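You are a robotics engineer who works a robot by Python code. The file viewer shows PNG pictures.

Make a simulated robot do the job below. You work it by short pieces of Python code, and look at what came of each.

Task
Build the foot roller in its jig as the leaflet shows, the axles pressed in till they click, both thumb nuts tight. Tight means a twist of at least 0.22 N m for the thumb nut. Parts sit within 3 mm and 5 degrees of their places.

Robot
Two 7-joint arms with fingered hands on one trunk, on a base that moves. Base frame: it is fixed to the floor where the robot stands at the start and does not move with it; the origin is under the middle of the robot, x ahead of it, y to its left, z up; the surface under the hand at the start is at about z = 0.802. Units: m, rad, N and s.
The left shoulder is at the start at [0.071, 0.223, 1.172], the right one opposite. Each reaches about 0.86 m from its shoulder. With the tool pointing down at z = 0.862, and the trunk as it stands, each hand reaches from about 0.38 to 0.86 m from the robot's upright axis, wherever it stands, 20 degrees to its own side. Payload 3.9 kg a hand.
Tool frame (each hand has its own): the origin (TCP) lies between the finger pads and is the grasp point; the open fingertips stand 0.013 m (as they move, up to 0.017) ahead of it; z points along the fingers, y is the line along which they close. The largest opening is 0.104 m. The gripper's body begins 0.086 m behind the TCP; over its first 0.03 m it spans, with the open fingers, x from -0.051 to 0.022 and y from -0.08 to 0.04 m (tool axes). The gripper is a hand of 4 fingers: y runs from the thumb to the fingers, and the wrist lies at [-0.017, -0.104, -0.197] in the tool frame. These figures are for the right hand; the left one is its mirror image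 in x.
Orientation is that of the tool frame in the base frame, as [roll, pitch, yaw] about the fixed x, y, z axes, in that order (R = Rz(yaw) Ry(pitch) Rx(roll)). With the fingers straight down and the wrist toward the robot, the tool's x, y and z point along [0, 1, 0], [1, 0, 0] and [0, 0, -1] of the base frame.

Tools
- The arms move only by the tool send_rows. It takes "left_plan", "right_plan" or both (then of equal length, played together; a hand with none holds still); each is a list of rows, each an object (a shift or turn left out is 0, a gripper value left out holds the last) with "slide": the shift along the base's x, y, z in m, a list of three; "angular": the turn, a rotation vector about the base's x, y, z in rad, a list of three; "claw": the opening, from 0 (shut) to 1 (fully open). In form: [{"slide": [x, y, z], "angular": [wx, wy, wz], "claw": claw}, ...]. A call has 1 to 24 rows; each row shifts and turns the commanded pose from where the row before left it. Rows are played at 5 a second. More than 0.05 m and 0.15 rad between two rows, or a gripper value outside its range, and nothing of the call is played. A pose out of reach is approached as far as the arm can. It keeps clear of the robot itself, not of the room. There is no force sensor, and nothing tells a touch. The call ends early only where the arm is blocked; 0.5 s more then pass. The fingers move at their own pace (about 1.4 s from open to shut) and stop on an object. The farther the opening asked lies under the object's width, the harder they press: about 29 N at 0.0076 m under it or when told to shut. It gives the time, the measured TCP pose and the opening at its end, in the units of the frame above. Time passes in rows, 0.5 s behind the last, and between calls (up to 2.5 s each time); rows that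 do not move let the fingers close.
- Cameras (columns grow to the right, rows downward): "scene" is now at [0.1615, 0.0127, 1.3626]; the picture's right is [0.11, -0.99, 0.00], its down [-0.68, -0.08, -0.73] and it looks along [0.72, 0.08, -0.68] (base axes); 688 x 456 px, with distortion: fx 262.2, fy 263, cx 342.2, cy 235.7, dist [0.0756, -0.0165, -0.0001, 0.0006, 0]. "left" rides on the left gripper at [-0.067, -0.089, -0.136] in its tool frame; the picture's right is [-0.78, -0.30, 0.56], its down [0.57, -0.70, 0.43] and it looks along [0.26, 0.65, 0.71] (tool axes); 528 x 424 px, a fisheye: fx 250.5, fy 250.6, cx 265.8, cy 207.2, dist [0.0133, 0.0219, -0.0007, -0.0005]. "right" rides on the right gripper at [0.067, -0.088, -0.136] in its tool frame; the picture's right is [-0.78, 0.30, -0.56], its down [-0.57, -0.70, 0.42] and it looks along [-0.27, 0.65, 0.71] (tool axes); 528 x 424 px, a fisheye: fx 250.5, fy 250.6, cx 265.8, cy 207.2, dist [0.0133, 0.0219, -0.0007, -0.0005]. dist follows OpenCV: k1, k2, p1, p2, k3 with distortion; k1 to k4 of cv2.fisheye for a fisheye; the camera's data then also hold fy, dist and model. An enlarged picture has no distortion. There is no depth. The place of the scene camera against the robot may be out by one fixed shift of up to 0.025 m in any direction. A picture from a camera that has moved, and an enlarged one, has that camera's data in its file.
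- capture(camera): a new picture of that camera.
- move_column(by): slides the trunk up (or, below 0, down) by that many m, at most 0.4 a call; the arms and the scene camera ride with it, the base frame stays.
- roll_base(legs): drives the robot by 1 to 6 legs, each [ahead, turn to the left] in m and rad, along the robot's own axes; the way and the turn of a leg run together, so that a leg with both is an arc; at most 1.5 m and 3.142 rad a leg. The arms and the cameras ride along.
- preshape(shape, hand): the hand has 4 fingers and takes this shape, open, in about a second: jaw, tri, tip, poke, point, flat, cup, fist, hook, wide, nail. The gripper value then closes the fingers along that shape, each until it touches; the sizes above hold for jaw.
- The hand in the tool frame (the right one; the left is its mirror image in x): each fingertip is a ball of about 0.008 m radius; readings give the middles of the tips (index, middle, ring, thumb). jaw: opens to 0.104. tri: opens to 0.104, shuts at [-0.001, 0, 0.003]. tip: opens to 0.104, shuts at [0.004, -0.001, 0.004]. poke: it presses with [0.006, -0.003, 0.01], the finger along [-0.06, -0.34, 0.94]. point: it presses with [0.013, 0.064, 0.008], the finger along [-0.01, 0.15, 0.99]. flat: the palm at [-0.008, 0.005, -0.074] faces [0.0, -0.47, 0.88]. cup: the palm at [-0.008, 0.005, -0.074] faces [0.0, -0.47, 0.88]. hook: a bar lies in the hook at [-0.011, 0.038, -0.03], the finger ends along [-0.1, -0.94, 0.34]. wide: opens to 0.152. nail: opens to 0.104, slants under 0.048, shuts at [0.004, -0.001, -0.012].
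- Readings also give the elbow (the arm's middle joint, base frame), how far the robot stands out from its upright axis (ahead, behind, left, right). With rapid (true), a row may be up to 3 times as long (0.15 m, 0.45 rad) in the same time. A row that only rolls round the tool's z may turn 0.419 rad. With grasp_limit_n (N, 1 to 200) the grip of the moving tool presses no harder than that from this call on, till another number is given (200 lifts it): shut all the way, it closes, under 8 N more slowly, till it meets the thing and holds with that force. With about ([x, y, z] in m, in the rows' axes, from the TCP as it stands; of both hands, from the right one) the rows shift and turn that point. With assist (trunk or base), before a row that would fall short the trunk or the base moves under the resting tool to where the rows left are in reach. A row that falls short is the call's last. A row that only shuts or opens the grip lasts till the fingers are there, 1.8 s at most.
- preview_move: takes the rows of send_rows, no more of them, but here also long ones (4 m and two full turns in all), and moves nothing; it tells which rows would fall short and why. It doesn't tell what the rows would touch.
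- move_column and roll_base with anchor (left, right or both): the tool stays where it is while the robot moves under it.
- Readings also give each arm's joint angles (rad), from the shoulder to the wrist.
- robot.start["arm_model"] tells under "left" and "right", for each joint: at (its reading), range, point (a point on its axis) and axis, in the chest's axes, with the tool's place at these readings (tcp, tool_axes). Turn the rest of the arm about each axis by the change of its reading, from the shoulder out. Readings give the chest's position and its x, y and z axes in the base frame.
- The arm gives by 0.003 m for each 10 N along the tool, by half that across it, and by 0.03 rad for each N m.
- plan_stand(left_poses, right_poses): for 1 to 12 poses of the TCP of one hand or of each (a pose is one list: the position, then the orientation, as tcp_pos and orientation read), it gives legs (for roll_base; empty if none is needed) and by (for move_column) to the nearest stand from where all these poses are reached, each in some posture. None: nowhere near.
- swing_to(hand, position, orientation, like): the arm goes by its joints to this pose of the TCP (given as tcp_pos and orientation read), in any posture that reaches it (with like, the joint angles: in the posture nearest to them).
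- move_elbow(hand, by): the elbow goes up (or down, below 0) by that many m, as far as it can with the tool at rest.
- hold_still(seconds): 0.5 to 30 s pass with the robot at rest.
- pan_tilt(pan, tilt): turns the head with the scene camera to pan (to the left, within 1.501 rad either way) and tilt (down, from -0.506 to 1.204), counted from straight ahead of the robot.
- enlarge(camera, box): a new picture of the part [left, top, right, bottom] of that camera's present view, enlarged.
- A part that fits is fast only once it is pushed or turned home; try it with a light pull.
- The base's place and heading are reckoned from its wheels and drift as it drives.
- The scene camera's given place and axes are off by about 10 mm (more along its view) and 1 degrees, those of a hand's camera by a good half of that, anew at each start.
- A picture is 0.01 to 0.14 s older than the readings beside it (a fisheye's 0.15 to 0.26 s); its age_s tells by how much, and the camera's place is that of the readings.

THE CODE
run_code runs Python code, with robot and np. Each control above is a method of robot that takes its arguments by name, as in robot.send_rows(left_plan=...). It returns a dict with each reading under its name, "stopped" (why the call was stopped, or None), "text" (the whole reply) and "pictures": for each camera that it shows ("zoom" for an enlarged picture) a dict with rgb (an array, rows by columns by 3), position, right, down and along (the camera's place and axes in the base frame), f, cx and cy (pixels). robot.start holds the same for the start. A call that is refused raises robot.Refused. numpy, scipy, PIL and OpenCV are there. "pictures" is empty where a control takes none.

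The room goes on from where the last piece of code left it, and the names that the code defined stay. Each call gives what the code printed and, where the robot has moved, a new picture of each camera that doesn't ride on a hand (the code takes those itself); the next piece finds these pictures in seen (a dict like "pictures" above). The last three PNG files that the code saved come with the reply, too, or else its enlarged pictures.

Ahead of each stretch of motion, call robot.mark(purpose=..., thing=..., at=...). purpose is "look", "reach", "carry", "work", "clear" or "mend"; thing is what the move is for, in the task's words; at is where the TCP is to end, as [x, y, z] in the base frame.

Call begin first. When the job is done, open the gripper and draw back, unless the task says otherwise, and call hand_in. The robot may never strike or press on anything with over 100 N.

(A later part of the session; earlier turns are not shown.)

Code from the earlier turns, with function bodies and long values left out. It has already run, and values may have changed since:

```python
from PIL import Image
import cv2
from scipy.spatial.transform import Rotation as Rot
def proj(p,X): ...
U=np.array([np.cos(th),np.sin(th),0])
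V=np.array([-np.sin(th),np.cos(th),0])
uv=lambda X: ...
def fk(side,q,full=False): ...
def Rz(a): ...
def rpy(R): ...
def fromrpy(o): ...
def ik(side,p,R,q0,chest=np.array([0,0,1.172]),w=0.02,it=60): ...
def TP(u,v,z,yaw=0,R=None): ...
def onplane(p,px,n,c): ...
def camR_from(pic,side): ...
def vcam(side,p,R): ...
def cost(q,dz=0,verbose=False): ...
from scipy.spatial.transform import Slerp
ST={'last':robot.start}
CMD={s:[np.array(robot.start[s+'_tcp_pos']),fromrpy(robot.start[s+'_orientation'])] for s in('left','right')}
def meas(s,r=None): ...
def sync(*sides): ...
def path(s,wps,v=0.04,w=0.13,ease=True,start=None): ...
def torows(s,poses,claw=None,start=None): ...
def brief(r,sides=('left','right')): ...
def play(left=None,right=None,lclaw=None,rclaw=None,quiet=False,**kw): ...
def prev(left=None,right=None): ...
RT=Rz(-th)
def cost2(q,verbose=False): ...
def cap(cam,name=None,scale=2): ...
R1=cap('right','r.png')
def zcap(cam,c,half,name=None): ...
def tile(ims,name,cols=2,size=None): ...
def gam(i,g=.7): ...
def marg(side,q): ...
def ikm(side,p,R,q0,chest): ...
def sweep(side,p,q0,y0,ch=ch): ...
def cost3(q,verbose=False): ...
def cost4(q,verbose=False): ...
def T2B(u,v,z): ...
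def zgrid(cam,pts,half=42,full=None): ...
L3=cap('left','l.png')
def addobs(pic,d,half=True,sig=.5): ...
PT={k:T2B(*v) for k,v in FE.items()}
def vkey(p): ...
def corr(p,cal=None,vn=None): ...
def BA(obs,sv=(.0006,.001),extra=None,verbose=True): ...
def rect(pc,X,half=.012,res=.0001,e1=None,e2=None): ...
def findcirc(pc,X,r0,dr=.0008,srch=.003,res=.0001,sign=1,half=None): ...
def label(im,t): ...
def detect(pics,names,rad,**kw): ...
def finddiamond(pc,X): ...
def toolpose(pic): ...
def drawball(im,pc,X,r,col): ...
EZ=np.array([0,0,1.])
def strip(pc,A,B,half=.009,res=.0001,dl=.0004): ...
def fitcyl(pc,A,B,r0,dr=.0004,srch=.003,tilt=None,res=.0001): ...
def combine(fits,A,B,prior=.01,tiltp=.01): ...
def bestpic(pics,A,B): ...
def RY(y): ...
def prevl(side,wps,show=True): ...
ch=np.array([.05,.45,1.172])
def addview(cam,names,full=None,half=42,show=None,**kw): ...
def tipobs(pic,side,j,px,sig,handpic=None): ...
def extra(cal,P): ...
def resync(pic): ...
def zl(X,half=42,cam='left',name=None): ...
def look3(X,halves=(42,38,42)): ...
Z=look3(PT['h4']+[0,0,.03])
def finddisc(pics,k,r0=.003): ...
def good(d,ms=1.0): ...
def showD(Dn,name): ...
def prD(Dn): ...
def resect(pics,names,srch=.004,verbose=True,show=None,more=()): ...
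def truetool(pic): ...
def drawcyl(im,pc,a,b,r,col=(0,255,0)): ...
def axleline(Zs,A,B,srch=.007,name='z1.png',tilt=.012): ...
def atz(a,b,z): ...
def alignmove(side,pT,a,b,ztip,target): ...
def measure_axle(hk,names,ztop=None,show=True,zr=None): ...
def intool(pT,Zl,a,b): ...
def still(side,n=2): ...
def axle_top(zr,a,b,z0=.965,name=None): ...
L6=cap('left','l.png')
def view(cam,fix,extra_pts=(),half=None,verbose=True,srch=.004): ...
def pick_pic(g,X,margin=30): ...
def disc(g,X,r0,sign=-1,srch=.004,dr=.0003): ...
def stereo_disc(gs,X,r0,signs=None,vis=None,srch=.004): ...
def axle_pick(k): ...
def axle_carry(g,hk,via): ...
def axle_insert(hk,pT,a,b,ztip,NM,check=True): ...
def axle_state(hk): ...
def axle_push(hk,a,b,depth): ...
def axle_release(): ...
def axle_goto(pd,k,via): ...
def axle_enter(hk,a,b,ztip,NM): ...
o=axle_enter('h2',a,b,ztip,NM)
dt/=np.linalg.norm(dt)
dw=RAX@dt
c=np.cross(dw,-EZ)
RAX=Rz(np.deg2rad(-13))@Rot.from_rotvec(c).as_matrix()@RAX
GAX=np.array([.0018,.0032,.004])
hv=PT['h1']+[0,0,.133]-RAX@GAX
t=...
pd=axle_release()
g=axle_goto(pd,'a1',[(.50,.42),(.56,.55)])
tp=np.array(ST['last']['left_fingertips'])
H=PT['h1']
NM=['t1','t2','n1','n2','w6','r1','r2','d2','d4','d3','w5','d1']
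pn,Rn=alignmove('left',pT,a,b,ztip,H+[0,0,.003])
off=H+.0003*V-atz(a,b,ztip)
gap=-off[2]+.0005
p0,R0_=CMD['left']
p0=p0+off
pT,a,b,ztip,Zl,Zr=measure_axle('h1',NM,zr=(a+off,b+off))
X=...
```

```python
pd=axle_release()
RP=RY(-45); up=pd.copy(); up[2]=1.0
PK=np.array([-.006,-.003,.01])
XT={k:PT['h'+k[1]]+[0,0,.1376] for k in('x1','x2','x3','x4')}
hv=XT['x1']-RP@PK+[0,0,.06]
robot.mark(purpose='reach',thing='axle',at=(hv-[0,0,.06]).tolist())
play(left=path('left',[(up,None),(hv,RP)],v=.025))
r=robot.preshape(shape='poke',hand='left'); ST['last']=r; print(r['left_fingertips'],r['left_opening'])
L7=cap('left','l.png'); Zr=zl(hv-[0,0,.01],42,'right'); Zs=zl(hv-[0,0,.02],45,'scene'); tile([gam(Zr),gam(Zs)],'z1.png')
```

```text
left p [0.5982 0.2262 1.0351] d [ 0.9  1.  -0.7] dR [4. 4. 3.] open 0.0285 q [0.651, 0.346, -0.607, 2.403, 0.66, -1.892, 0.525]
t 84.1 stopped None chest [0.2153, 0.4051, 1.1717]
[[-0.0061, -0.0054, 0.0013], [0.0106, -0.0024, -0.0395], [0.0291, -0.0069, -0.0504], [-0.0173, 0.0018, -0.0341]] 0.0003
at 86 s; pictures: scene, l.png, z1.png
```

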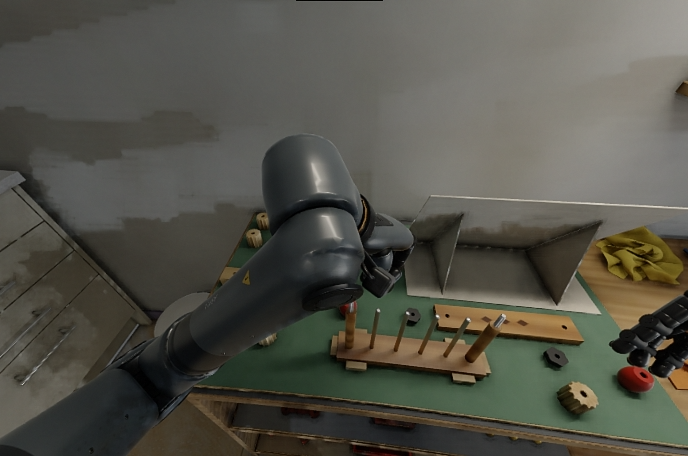

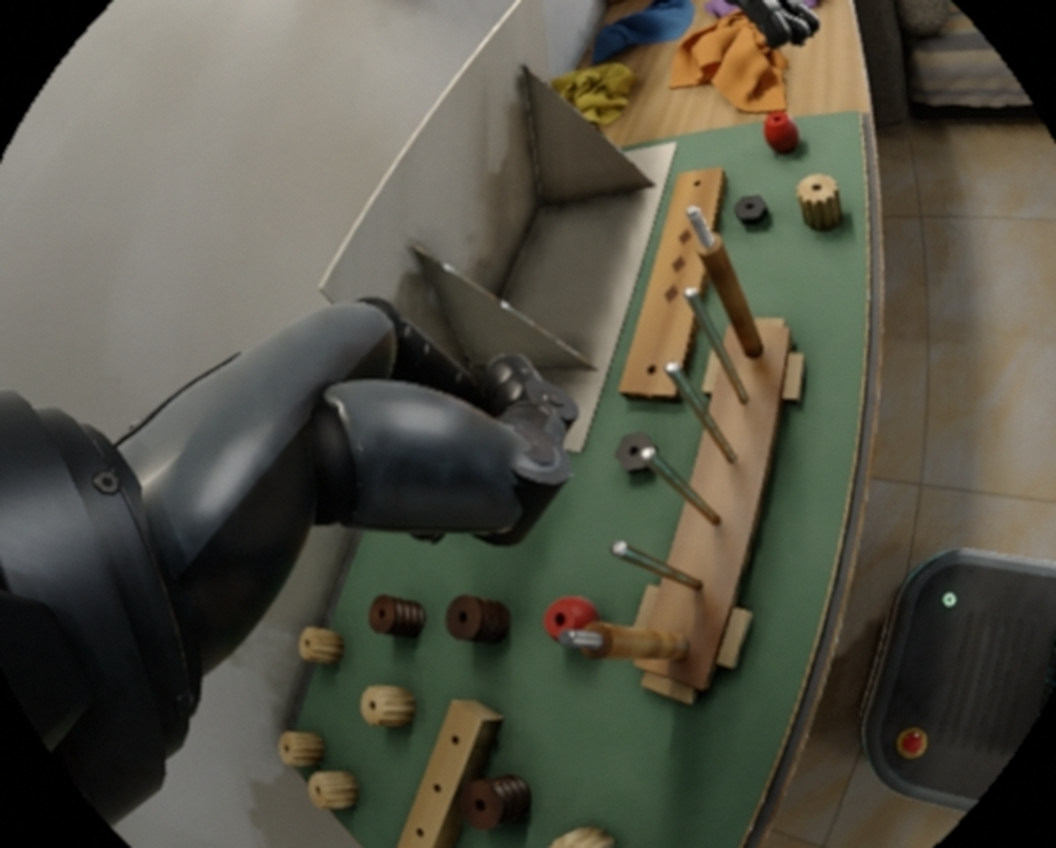

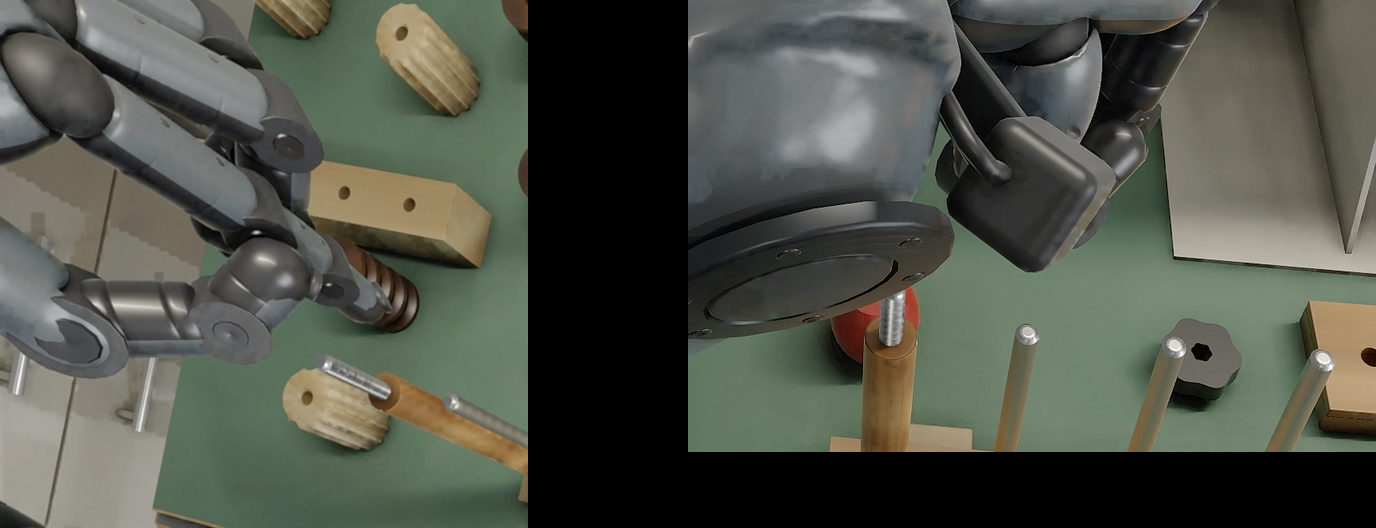

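```python
def tops(keys=('x1','x2','x3','x4','sL','sR'),cams=('scene','left'),name='z1.png',FIX=('t1','t2','n1','n2','w6','r2','d2','d3','d4','w1','r1','d1','w5')):
    X0={k:(XT[k] if k in XT else PT[k]) for k in keys}; G={}
    for c in cams: G[c],_=view(c,[k for k in FIX if k not in GONE],list(X0.values()))
    vis=[]; out={}
    for k in keys:
        X,e=stereo_disc([G[c] for c in cams],X0[k],.0024 if k[0]=='x' else .003,[-1]*3,vis,srch=.0015)
        out[k]=X; print(k,None if X is None else uv(X),e)
    tile(vis,name,cols=len(cams)*3); return out,G
GONE=set()
T0,G=tops(cams=('scene','left','right'))
pT,RTl=truetool(G['left'][0]); print('true-cmd',((pT-CMD['left'][0])*1000).round(1))
```

```text
scene resect ['t1', 'n1', 't2', 'n2', 'w6', 'r2'] [-1.3  0.1  0.1  0.1 -0.9 -0.2] res px 0.39
left resect ['t1', 'n1', 'w6', 'd2', 'd3', 'r1', 'd1', 'w5'] [ 0.8 -0.6  0.2  0.9  0.2 -1.2] res px 0.49
right resect ['t1', 'n1', 't2', 'd2', 'd3', 'r1', 'w5', 'd4', 'w1'] [ 1.3 -1.7  1.2  1.3  0.   1.3] res px 0.81
x1 [0.4626 0.4298 0.9658] [0.0008, 0.0012, 0.0005]
x2 [0.4638 0.3823 0.9656] [0.0002, 0.0002, 0.0]
x3 [0.464  0.3347 0.9657] [0.0001, 0.0004, 0.0004]
x4 [0.4644 0.2867 0.9657] [0.0001, 0.0003, 0.0002]
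sL [0.4628 0.4749 0.9861] [0.0012, 0.0009, 0.0003]
sR [0.464  0.2419 0.9861] [0.0001, 0.0003, 0.0002]
true-cmd [ 0.2 -0.7 -1. ]
at 86 s; pictures: z1.png
```

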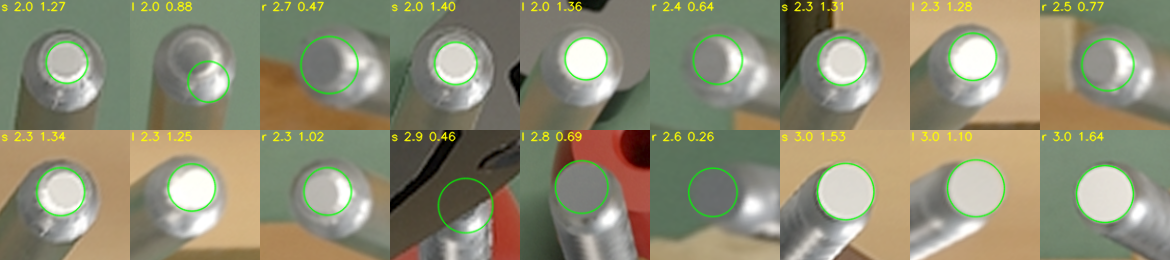

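```python
for k in('x2','x3','x4'): XT[k]=T0[k].copy()
XT['x1']=T2B(.4635,.4303,.9657)
PK=np.array([-.0061,-.005,.0093]); OFF=np.array([.0002,-.0005,-.0008])
def press_pose(k): return XT[k]-RP@PK-OFF
c=press_pose('x1'); robot.mark(purpose='work',thing='axle',at=(c-[0,0,.003]).tolist())
pp=[(c+[0,0,dz],RP) for dz in(.045,.022,.008,.002,-.002,-.006,-.010,-.010,-.010)]
r=play(left=pp); print(r['left_fingertips'])
Zr=zl(XT['x1'],42,'right'); Zs=zl(XT['x1'],38,'scene'); Zl=zl(XT['x1'],42,'left'); tile([gam(Zr),gam(Zl),gam(Zs)],'z1.png',cols=3)
```

```text
left p [0.5981 0.2287 0.9676] d [-0.2  5.1  1.8] dR [1. 5. 4.] open 0.0003 q [0.492, 0.426, -0.723, 2.395, 0.527, -1.703, 0.471]
t 88.0 stopped None chest [0.2148, 0.4057, 1.1721]
[[-0.0056, -0.0113, -0.0018], [0.0113, -0.0027, -0.0445], [0.0305, -0.0078, -0.0544], [-0.017, -0.003, -0.035]]
at 88 s; pictures: scene
```

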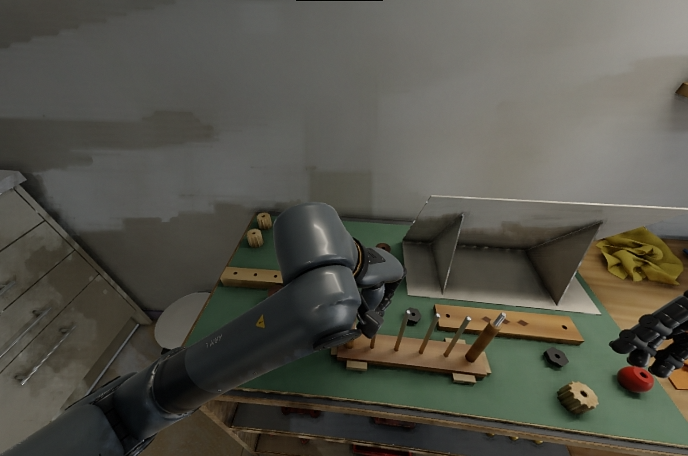

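```python
tile([gam(Zr),gam(Zl),gam(Zs)],'z3.png',cols=2)
gl,_=view('left',['t1','n1','w6','d2','d3','r1','d1','w5','n2','t2'])
pT,RTl=truetool(gl[0]); print('true-cmd',((pT-CMD['left'][0])*1000).round(1),(Rot.from_matrix(RTl@CMD['left'][1].T).as_rotvec()*1000).round(1))
tip=pT+RTl@np.array(ST['last']['left_fingertips'][0]); print(uv(tip),uv(XT['x1']))
```

```text
left resect ['t1', 'w6', 'n2', 'd2', 'd3', 'd1', 'w5'] [ 0.4 -0.9  1.8  1.  -1.8 -0.4] res px 0.92
true-cmd [-0.1  2.9  2.3] [-0.7  3.2  4.5]
[0.4579 0.4381 0.9699] [0.4635 0.4303 0.9657]
at 88 s; pictures: z3.png
```

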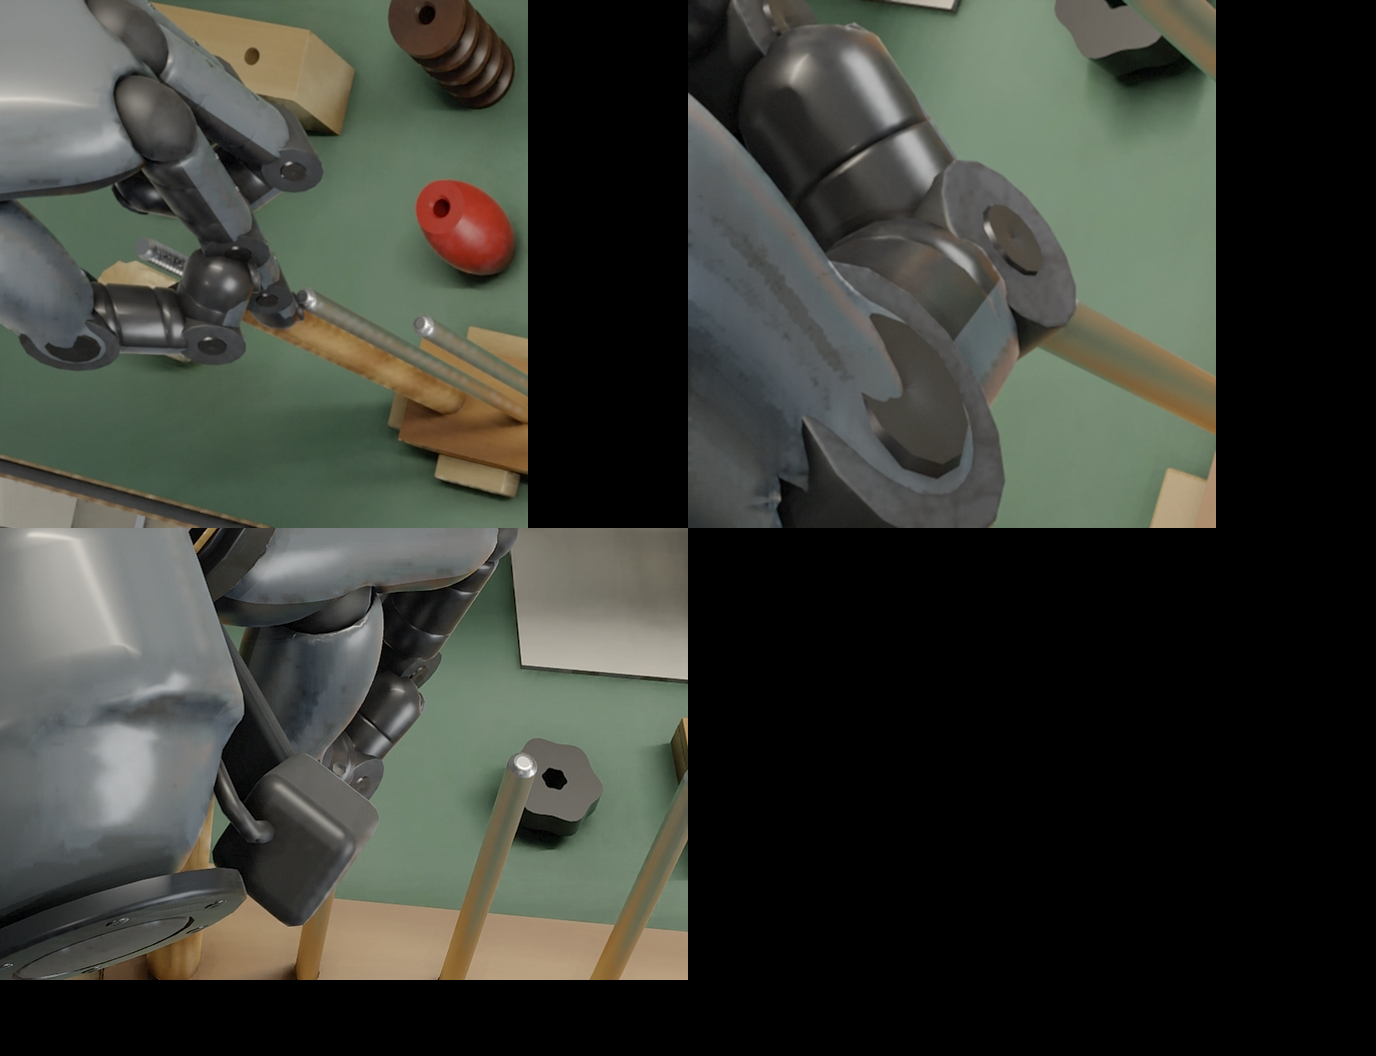

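```python
robot.mark(purpose='mend',thing='axle',at=(c+[0,0,.025]).tolist())
pp=[(c+[0,0,dz],RP) for dz in(-.004,.004,.015,.025,.025,.025)]
r=play(left=pp); print(r['left_fingertips'])
T1,G=tops(cams=('scene','left','right'))
for k in T1:
    if T1[k] is not None: print(k,((T1[k]-T0[k])@RT.T*1000).round(1))
Zr=zl(XT['x1']+[0,0,.02],42,'right'); Image.fromarray(gam(Zr)).save('z2.png')
```

```text
left p [0.5997 0.2266 1.0004] d [ 1.4  3.  -0.4] dR [3. 4. 4.] open 0.0003 q [0.569, 0.391, -0.668, 2.403, 0.592, -1.794, 0.499]
t 89.6 stopped None chest [0.216, 0.4046, 1.1729]
[[-0.0068, -0.0001, 0.0032], [0.0113, -0.0027, -0.0445], [0.0305, -0.0078, -0.0544], [-0.0066, -0.0043, -0.0395]]
scene resect ['t1', 'n1', 't2', 'n2', 'w6', 'r2'] [-1.4  0.1  0.1  0.1 -0.9 -0.1] res px 0.33
left resect ['t1', 'w6', 'd3', 'r1', 'd1', 'w5'] [ 0.8 -1.   1.7  0.3 -1.6 -1.3] res px 1.03
right resect ['t1', 'n1', 't2', 'd2', 'd3', 'w5', 'd4', 'w1', 'r1'] [ 1.1 -0.8  0.1  0.6  0.1  0.1] res px 0.78
x1 [0.4627 0.4301 0.9663] [0.0003, 0.0002, 0.0006]
x2 [0.4632 0.3824 0.9654] [0.0002, 0.0003, 0.0001]
x3 [0.4633 0.3346 0.9655] [0.0001, 0.0005, 0.0006]
x4 [0.4637 0.2867 0.9656] [0.0001, 0.0003, 0.0002]
sL [0.4629 0.4758 0.9855] [0.0008, 0.0015, 0.0009]
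sR [0.4634 0.2419 0.986 ] [0.0001, 0.0004, 0.0003]
x1 [0.1 0.4 0.5]
x2 [-0.6  0.  -0.2]
x3 [-0.7 -0.  -0.2]
x4 [-0.6  0.  -0.1]
sL [ 0.1  0.9 -0.6]
sR [-0.6 -0.  -0.1]
at 90 s; pictures: scene, z1.png, z2.png
```

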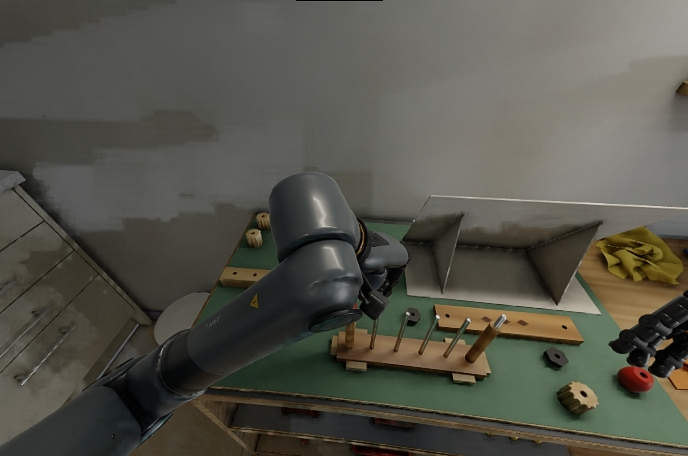

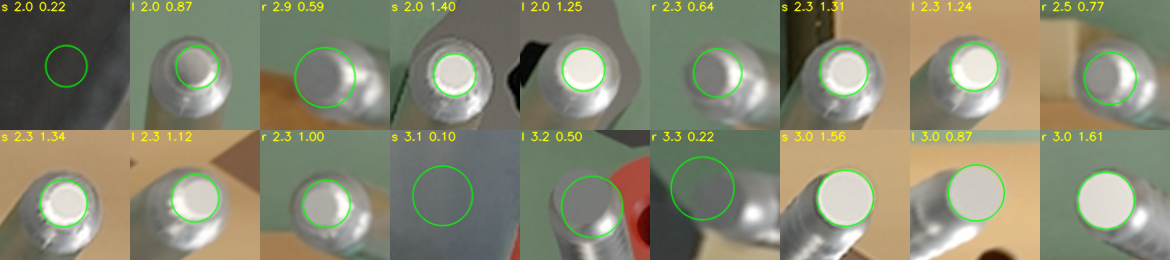

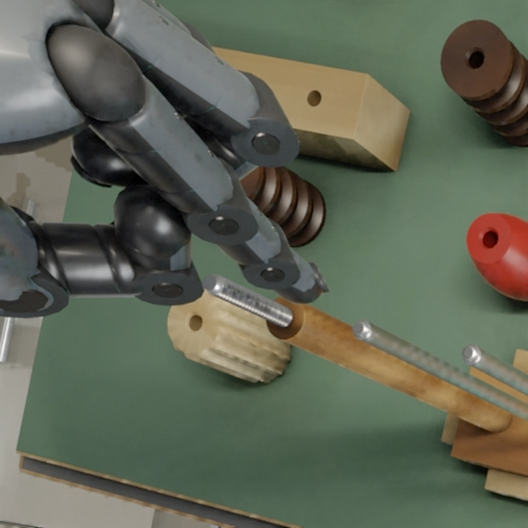

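```python
ims=[]
for pic,k in((Z[0],'h3'),(Z[2],'h4'),(Z[2],'h3')):
    pc=corr(pic); H=PT[k]-(.00015*U-.00055*V); S_=8
    c0=proj(pc,H).astype(int); im=cv2.resize(gam(pic['rgb'][c0[1]-28:c0[1]+28,c0[0]-28:c0[0]+28],.5),None,fx=S_,fy=S_,interpolation=cv2.INTER_CUBIC)
    pc.update(f=pc['f']*S_,cx=(pc['cx']-(c0[0]-28)+.5)*S_-.5,cy=(pc['cy']-(c0[1]-28)+.5)*S_-.5); im0=im.copy()
    for dz,col in((0,(255,0,0)),(.010,(0,255,0)),(.012,(255,255,0)),(.014,(0,255,255)),(.018,(255,0,255))): drawcyl(im,pc,H-[0,0,dz],H-[0,0,dz+1e-6],.00415,col)
    ims+=[im0,im]
tile([ims[i] for i in(0,2,4,1,3,5)],'z1.png',cols=3)
```

```text
at 90 s; pictures: z1.png
```

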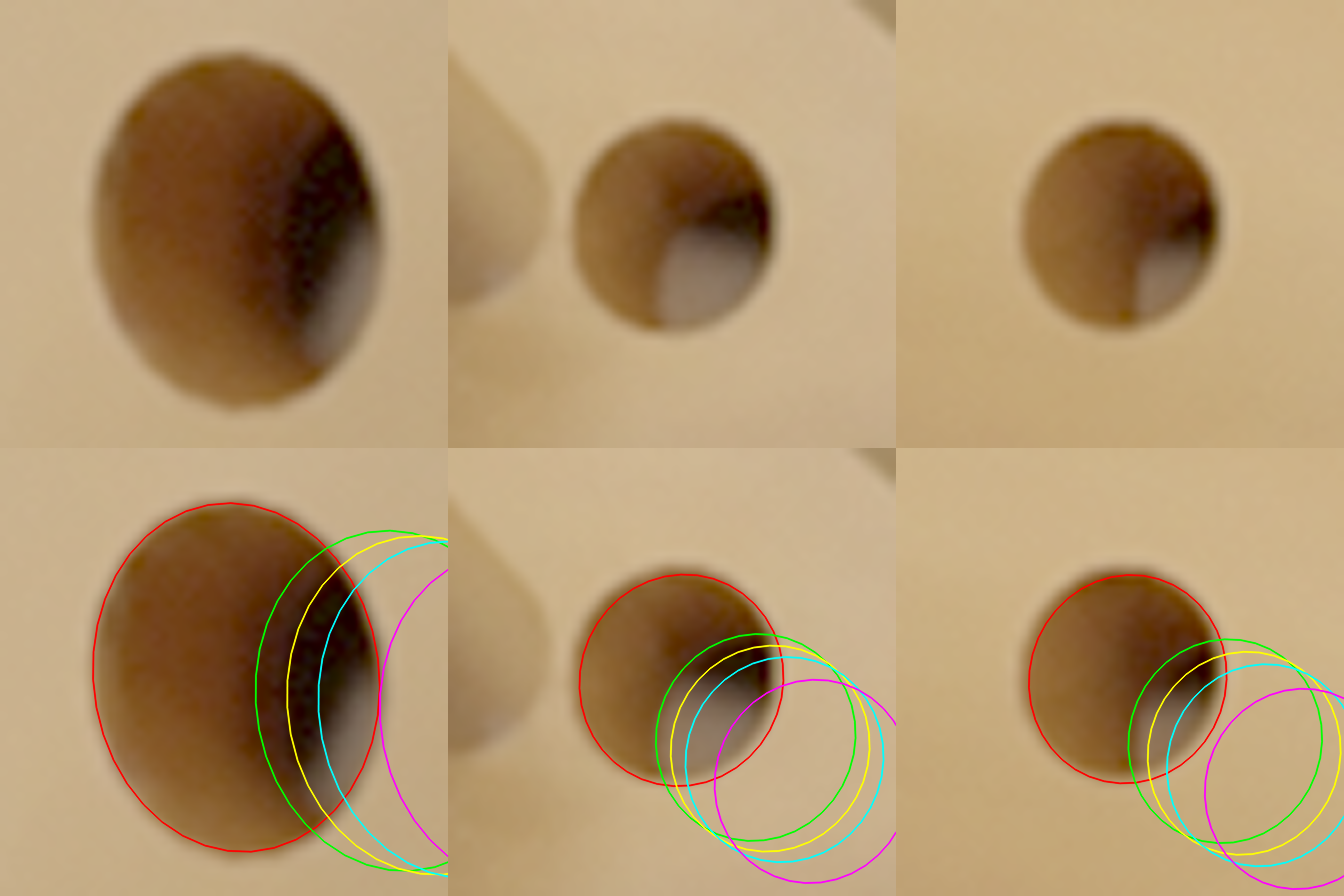

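```python
fd=np.array([.06,-.34,.94]); fd/=np.linalg.norm(fd)
def Rpoke(y):
    R=RY(y); dw=R@fd; c_=np.cross(dw,-EZ); return Rot.from_rotvec(c_/np.linalg.norm(c_)*np.arcsin(np.linalg.norm(c_))).as_matrix()@R
PK=np.array([-.0068,-.0005,.003])+fd*.0078
for k in('x2','x3','x4'): XT[k]=T1[k].copy()
XT['x1']=T2B(.4630,.4303,.9655)
for y in(-30,-45,-52):
    R_=Rpoke(y); w=[]
    for k in('x1','x2','x3','x4'):
        c=XT[k]-R_@PK; w+=[(c+[0,0,.025],R_),(c-[0,0,.013],R_),(c+[0,0,.02],R_)]
    print(y,end=' '); prevl('left',w)
    c=XT['x1']-R_@PK; q,e=ikm('left',RT@c,RT@R_,np.array(ST['last']['left_joint angles']),ch); print(q,e,fk('left',q,True)[2][[3,5]]+ch)
```

```text
-30 every row is in reach
[-0.1636 -0.1171 -0.7965  2.4757 -0.2417 -1.4324  0.032 ] 0.0001821074370055546 [[0.0955 0.6181 0.8877]
 [0.3372 0.5426 1.1239]]
-45 every row is in reach
[-0.0813 -0.1174 -0.614   2.4898  0.1292 -1.5342 -0.1879] 0.00021121775562803812 [[0.1216 0.6225 0.886 ]
 [0.3707 0.5714 1.1239]]
-52 every row is in reach
[-0.0221 -0.0858 -0.5273  2.4789  0.3119 -1.5797 -0.2466] 0.00019571381843482864 [[0.1394 0.6335 0.8849]
 [0.3886 0.5816 1.1239]]
at 90 s; pictures: scene
```

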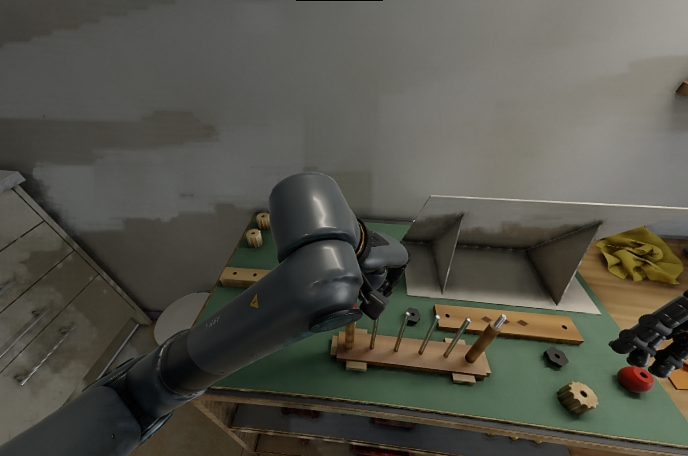

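```python
RP=Rpoke(-42); OFF=np.array([.0002,.0003,-.0008])
c=press_pose('x1'); robot.mark(purpose='work',thing='axle',at=(c-[0,0,.003]).tolist())
pp=path('left',[(c+[0,0,.022],RP),(c+[0,0,.006],None)],v=.015,w=.12)
r=play(left=pp+[pp[-1]]*2,grasp_limit_n=200); print(r['left_fingertips'])
def pokeview(k):
    gl,_=view('left',['t1','n1','w6','d2','d3','r1','d1','w5','n2','t2','r2'],verbose=False); gr,_=view('right',['t1','t2','n1','d2','d3','d4','w1','r1'],verbose=False); gs,_=view('scene',['t1','t2','n1','n2','w6','r2','w3','w4'],verbose=False)
    pT,RTl=truetool(gl[0]); print('true-cmd',((pT-CMD['left'][0])*1000).round(1),(Rot.from_matrix(RTl@CMD['left'][1].T).as_rotvec()*1000).round(1))
    tip=pT+RTl@np.array(ST['last']['left_fingertips'][0]); print('tip-top',((tip-XT[k])@RT.T*1000).round(1)); ims=[]
    for cam,hh in(('right',42),('left',42),('scene',38)):
        z=zl(XT[k]+[0,0,.01],hh,cam); im=gam(z,.6).copy(); drawball(im,corr(z),tip,.0065,(0,255,0)); drawball(im,corr(z),XT[k],.002,(255,0,0)); ims.append(im)
    tile(ims,'z1.png'); return tip
tip=pokeview('x1')
```

```text
left p [0.5958 0.2294 0.9809] d [-0.5  0.7 -1.8] dR [-3.  7.  3.] open 0.0003 q [-0.012, 0.031, -0.653, 2.508, 0.119, -1.489, 0.016]
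t 91.2 stopped None chest [0.2149, 0.4038, 1.1723]
[[-0.0068, -0.0001, 0.0032], [0.0113, -0.0027, -0.0445], [0.0305, -0.0078, -0.0544], [-0.0066, -0.0043, -0.0395]]
true-cmd [ 1.   0.9 -1.4] [-4.3  7.5  5.6]
tip-top [ 0.9  0.5 13.2]
at 91 s; pictures: scene, z1.png
```

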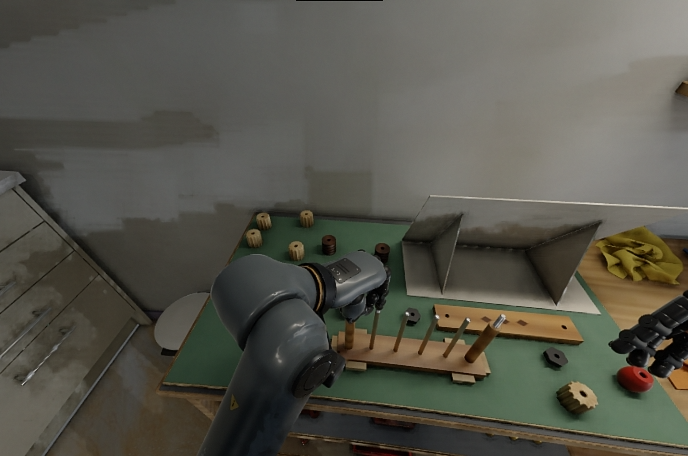

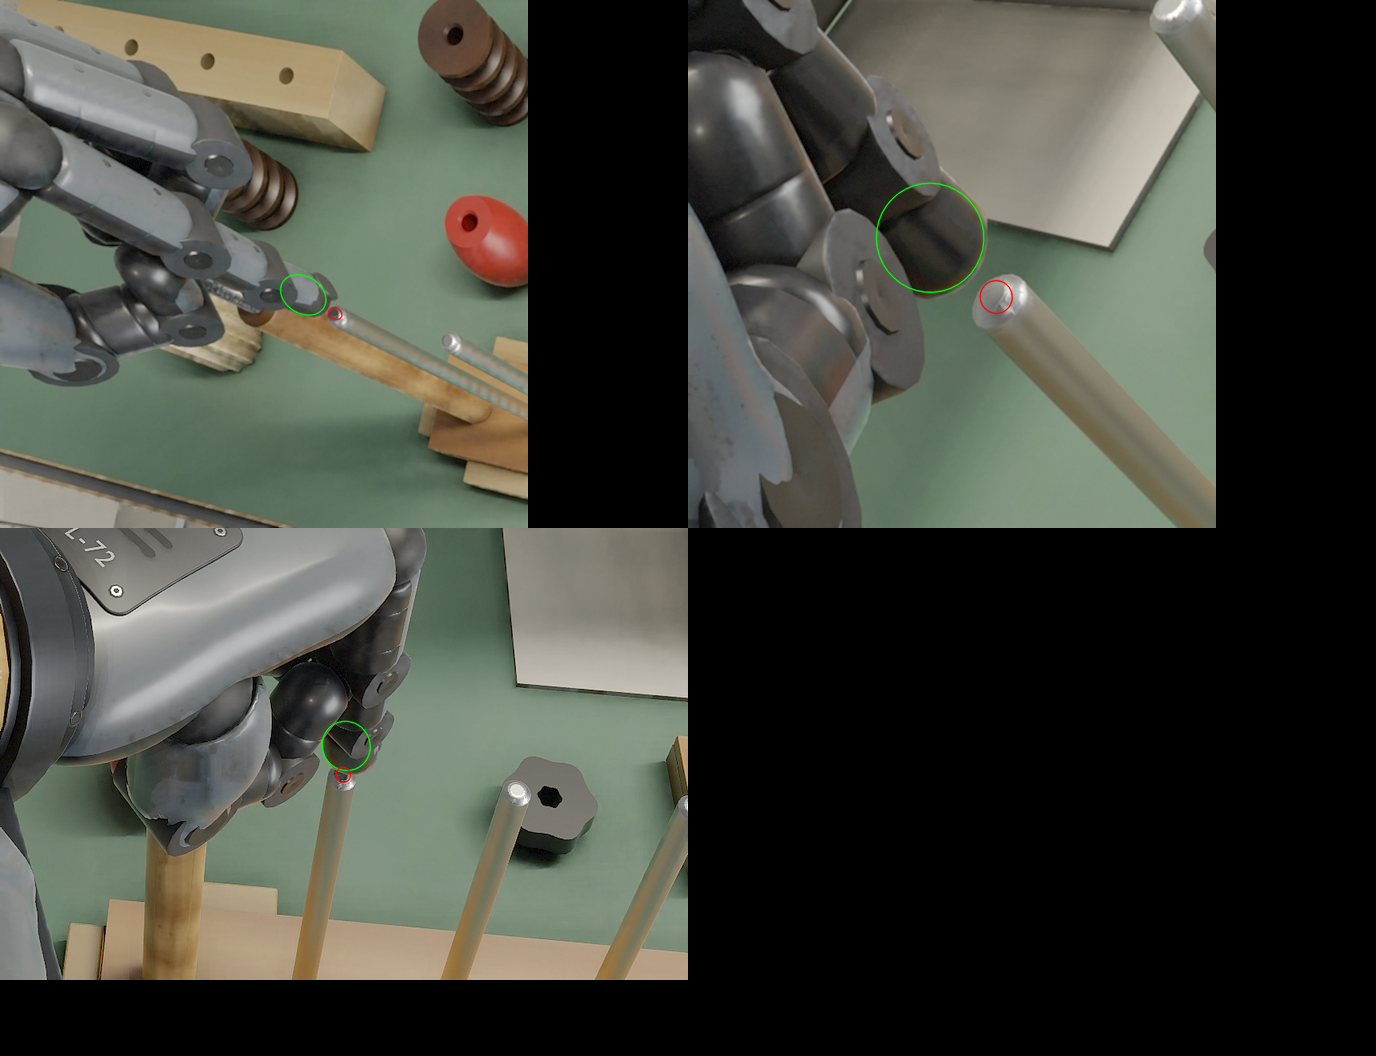

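```python
OFF=np.array([.001,.0003,-.0014])
c=press_pose('x1')
pp=[(c+[0,0,dz],RP) for dz in(.002,-.002,-.006,-.010,-.010,-.010)]
r=play(left=pp); print(r['left_fingertips'])
tip=pokeview('x1')
```

```text
left p [0.5956 0.2318 0.9744] d [0.1 3.1 7.1] dR [-13.   4.   3.] open 0.0003 q [0.014, 0.18, -0.668, 2.519, 0.166, -1.401, 0.129]
t 92.7 stopped None chest [0.2156, 0.4046, 1.1721]
[[-0.0071, 0.001, 0.0032], [0.0113, -0.0027, -0.0445], [0.0305, -0.0078, -0.0544], [-0.0077, -0.0039, -0.0398]]
true-cmd [-0.3  1.2  6.5] [-16.8   3.8   6.4]
tip-top [-0.6 -0.9  6.2]
at 93 s; pictures: scene, z1.png
```

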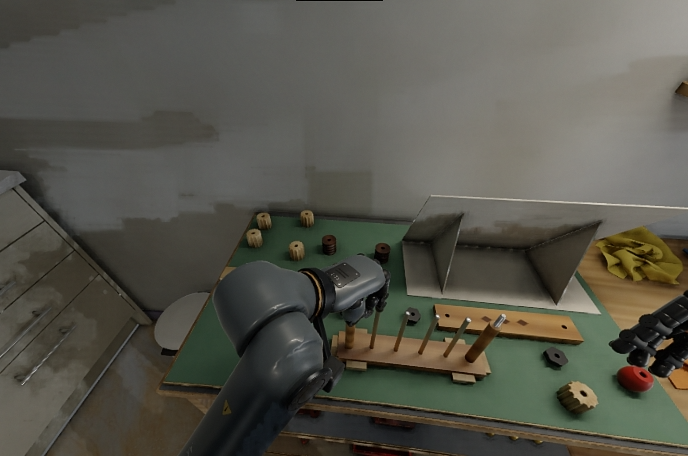

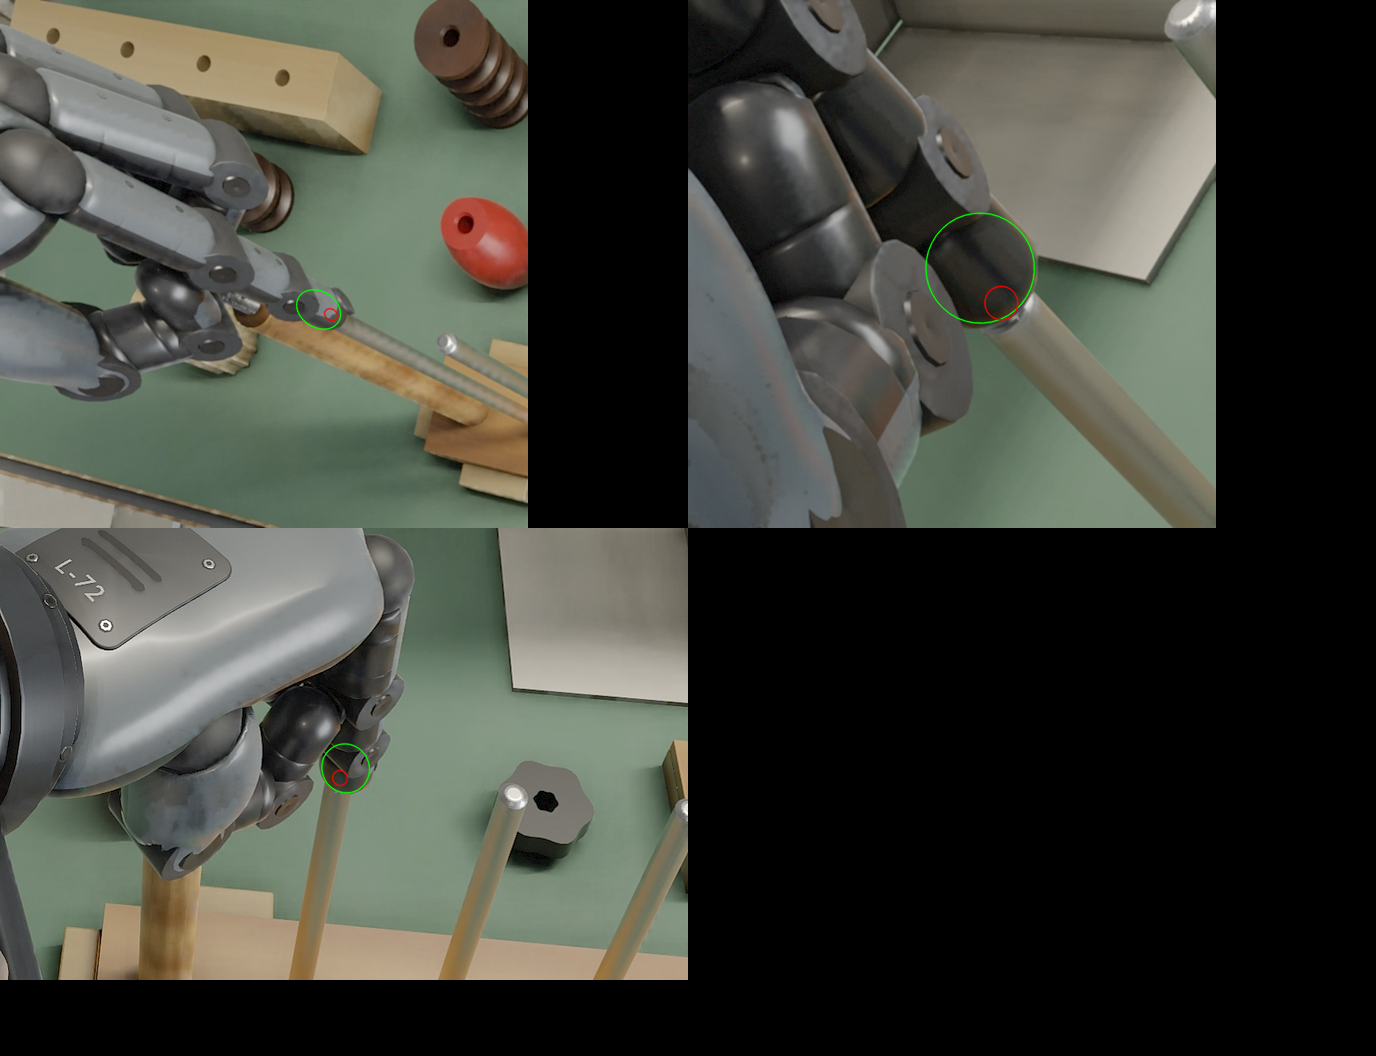

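```python
pp=[(c-[0,0,.0135],RP)]*2
r=play(left=pp)
OFF=np.array([.0007,.0004,-.0014])
for k in('x2','x3','x4'):
    c0=c; c=press_pose(k); robot.mark(purpose='work',thing='axle',at=(c-[0,0,.002]).tolist())
    pp=[(c0+[0,0,-.004],RP),(c0+[0,0,.008],RP),(c0*.6+c*.4+[0,0,.016],RP),(c0*.15+c*.85+[0,0,.014],RP),(c+[0,0,.007],RP)]+[(c+[0,0,dz],RP) for dz in(.003,-.001,-.005,-.009,-.0135,-.0135)]
    r=play(left=pp); t_=r['left_fingertips'][0]; print(t_)
    if abs(t_[1])>.004 or (meas('left')[0]-CMD['left'][0])[2]<.007: print('odd'); break
tip=pokeview(k)
```

```text
left p [0.5951 0.2316 0.9739] d [-0.4  2.9 10.1] dR [-20.   4.   4.] open 0.0003 q [0.019, 0.211, -0.674, 2.522, 0.173, -1.381, 0.154]
t 93.6 stopped None chest [0.2155, 0.4044, 1.1725]
left p [0.5772 0.1873 0.9747] d [-0.8  3.2 11. ] dR [-20.   4.   4.] open 0.0003 q [0.141, 0.213, -0.808, 2.428, 0.08, -1.354, 0.311]
t 95.9 stopped None chest [0.2144, 0.4059, 1.1723]
[-0.0072, 0.0014, 0.0044]
left p [0.5598 0.1427 0.9753] d [-0.5  2.9 11.5] dR [-19.   4.   4.] open 0.0003 q [0.305, 0.23, -0.932, 2.323, 0.031, -1.332, 0.508]
t 98.2 stopped None chest [0.2144, 0.4061, 1.1726]
[-0.0069, 0.0005, 0.004]
left p [0.5431 0.0978 0.9745] d [ 0.4  2.6 10.6] dR [-18.   6.   5.] open 0.0003 q [0.485, 0.216, -1.035, 2.204, 0.023, -1.319, 0.693]
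t 100.8 stopped None chest [0.2147, 0.4059, 1.1721]
[-0.0065, -0.0002, 0.0029]
true-cmd [-0.6  0.7  9.7] [-20.6   5.    5.4]
tip-top [-0.9 -0.2  5.7]
at 101 s; pictures: scene, z1.png
```

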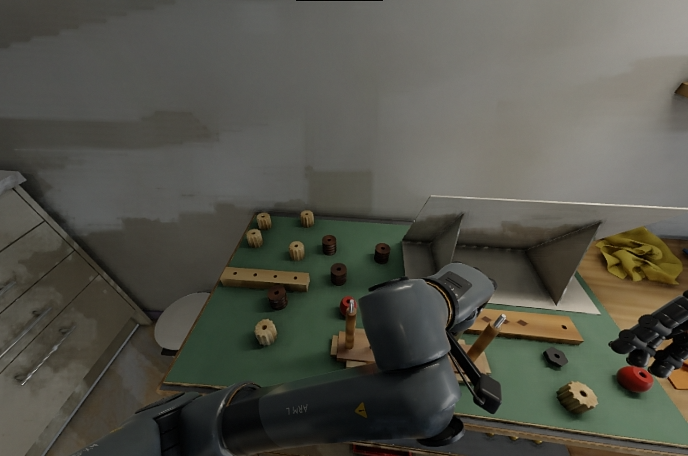

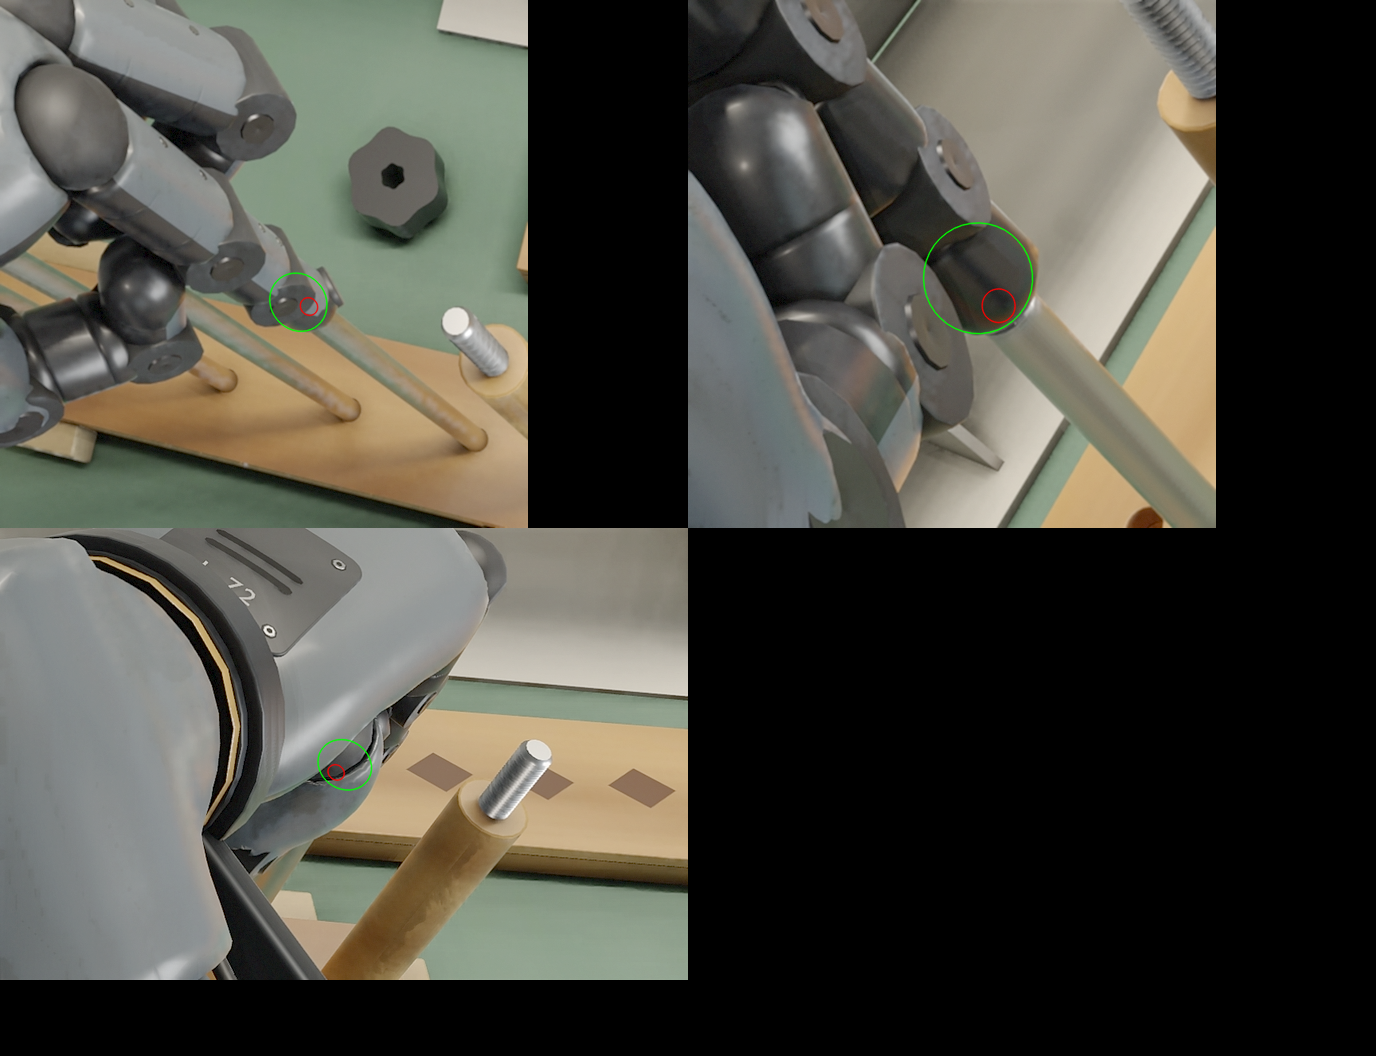

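```python
robot.mark(purpose='clear',thing='axle',at=(c+[0,0,.055]).tolist())
Rm=Slerp([0,1],Rot.from_matrix([RP,RY(-55)]))(.6).as_matrix()
pp=[(c+[0,0,-.004],RP),(c+[0,0,.010],RP)]
pp+=path('left',[(c+[0,0,.05]+.01*V,None),(T2B(.50,.38,1.05),Rm)],start=pp[-1],ease=False)
play(left=pp)
r=robot.preshape(shape='tri',hand='left'); ST['last']=r
T2,G=tops(cams=('scene','left','right'),name='z2.png')
def topview(pic,u0,u1,v0,v1,z,res=.0004):
    us=np.arange(u1,u0,-res); vs_=np.arange(v1,v0,-res); P=us[:,None,None]*U+vs_[None,:,None]*V+np.array([0,0,z])
    px=proj(corr(pic),P.reshape(-1,3)).reshape(len(us),len(vs_),2).astype('f4'); im=gam(cv2.remap(pic['rgb'],px[...,0],px[...,1],cv2.INTER_CUBIC)).copy()
    for u_ in np.arange(np.ceil(u0*50)/50,u1,.02):
        y=int((u1-u_)/res); cv2.line(im,(0,y),(12,y),(255,255,0),1); cv2.putText(im,f'{u_:.2f}',(14,y+4),0,.38,(255,255,0),1)
    for v_ in np.arange(np.ceil(v0*25)/25,v1,.04):
        x=int((v1-v_)/res); cv2.line(im,(x,0),(x,12),(255,255,0),1); cv2.putText(im,f'{v_:.2f}',(x-14,24),0,.38,(255,255,0),1)
    return im
tile([topview(R1,.78,.96,.5,.8,.81,.0005),topview(L3,.78,.96,.5,.8,.81,.0005),topview(L6,.52,.70,.54,.84,.84,.0005),topview(L7,.52,.70,.54,.84,.84,.0005)],'z1.png')
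```

```text
left p [0.6068 0.1676 1.051 ] d [0.9 2.6 1. ] dR [-3.  7. -2.] open 0.0003 q [0.714, 0.325, -0.641, 2.292, 0.649, -1.67, 0.469]
t 102.6 stopped None chest [0.2153, 0.4054, 1.1721]
scene resect ['t1', 'n1', 't2', 'n2', 'w6', 'r2', 'r1'] [-1.4  0.1  0.1  0.2 -1.  -0.3] res px 0.41
left resect ['t1', 'n1', 'n2', 'w6', 'r2', 'd2', 'd3', 'r1', 'w5'] [-0.3 -0.1  2.  -0.  -2.7  0.1] res px 0.42
right resect ['t1', 'n1', 't2', 'd3', 'd1', 'd4', 'w1', 'r1'] [ 0.2 -0.9 -0.3  0.3 -0.6 -1.1] res px 1.09
x1 [0.4636 0.4297 0.9632] [0.0007, 0.0011, 0.0004]
x2 [0.4628 0.3823 0.9659] [0.0, 0.0003, 0.0002]
x3 [0.4632 0.3343 0.9656] [0.0001, 0.0002, 0.0001]
x4 [0.4637 0.2866 0.9655] [0.0001, 0.0002, 0.0003]
sL [0.4625 0.4757 0.9851] [0.0002, 0.0005, 0.0008]
sR [0.4634 0.2418 0.986 ] [0.0, 0.0003, 0.0003]
at 104 s; pictures: scene, z2.png, z1.png
```

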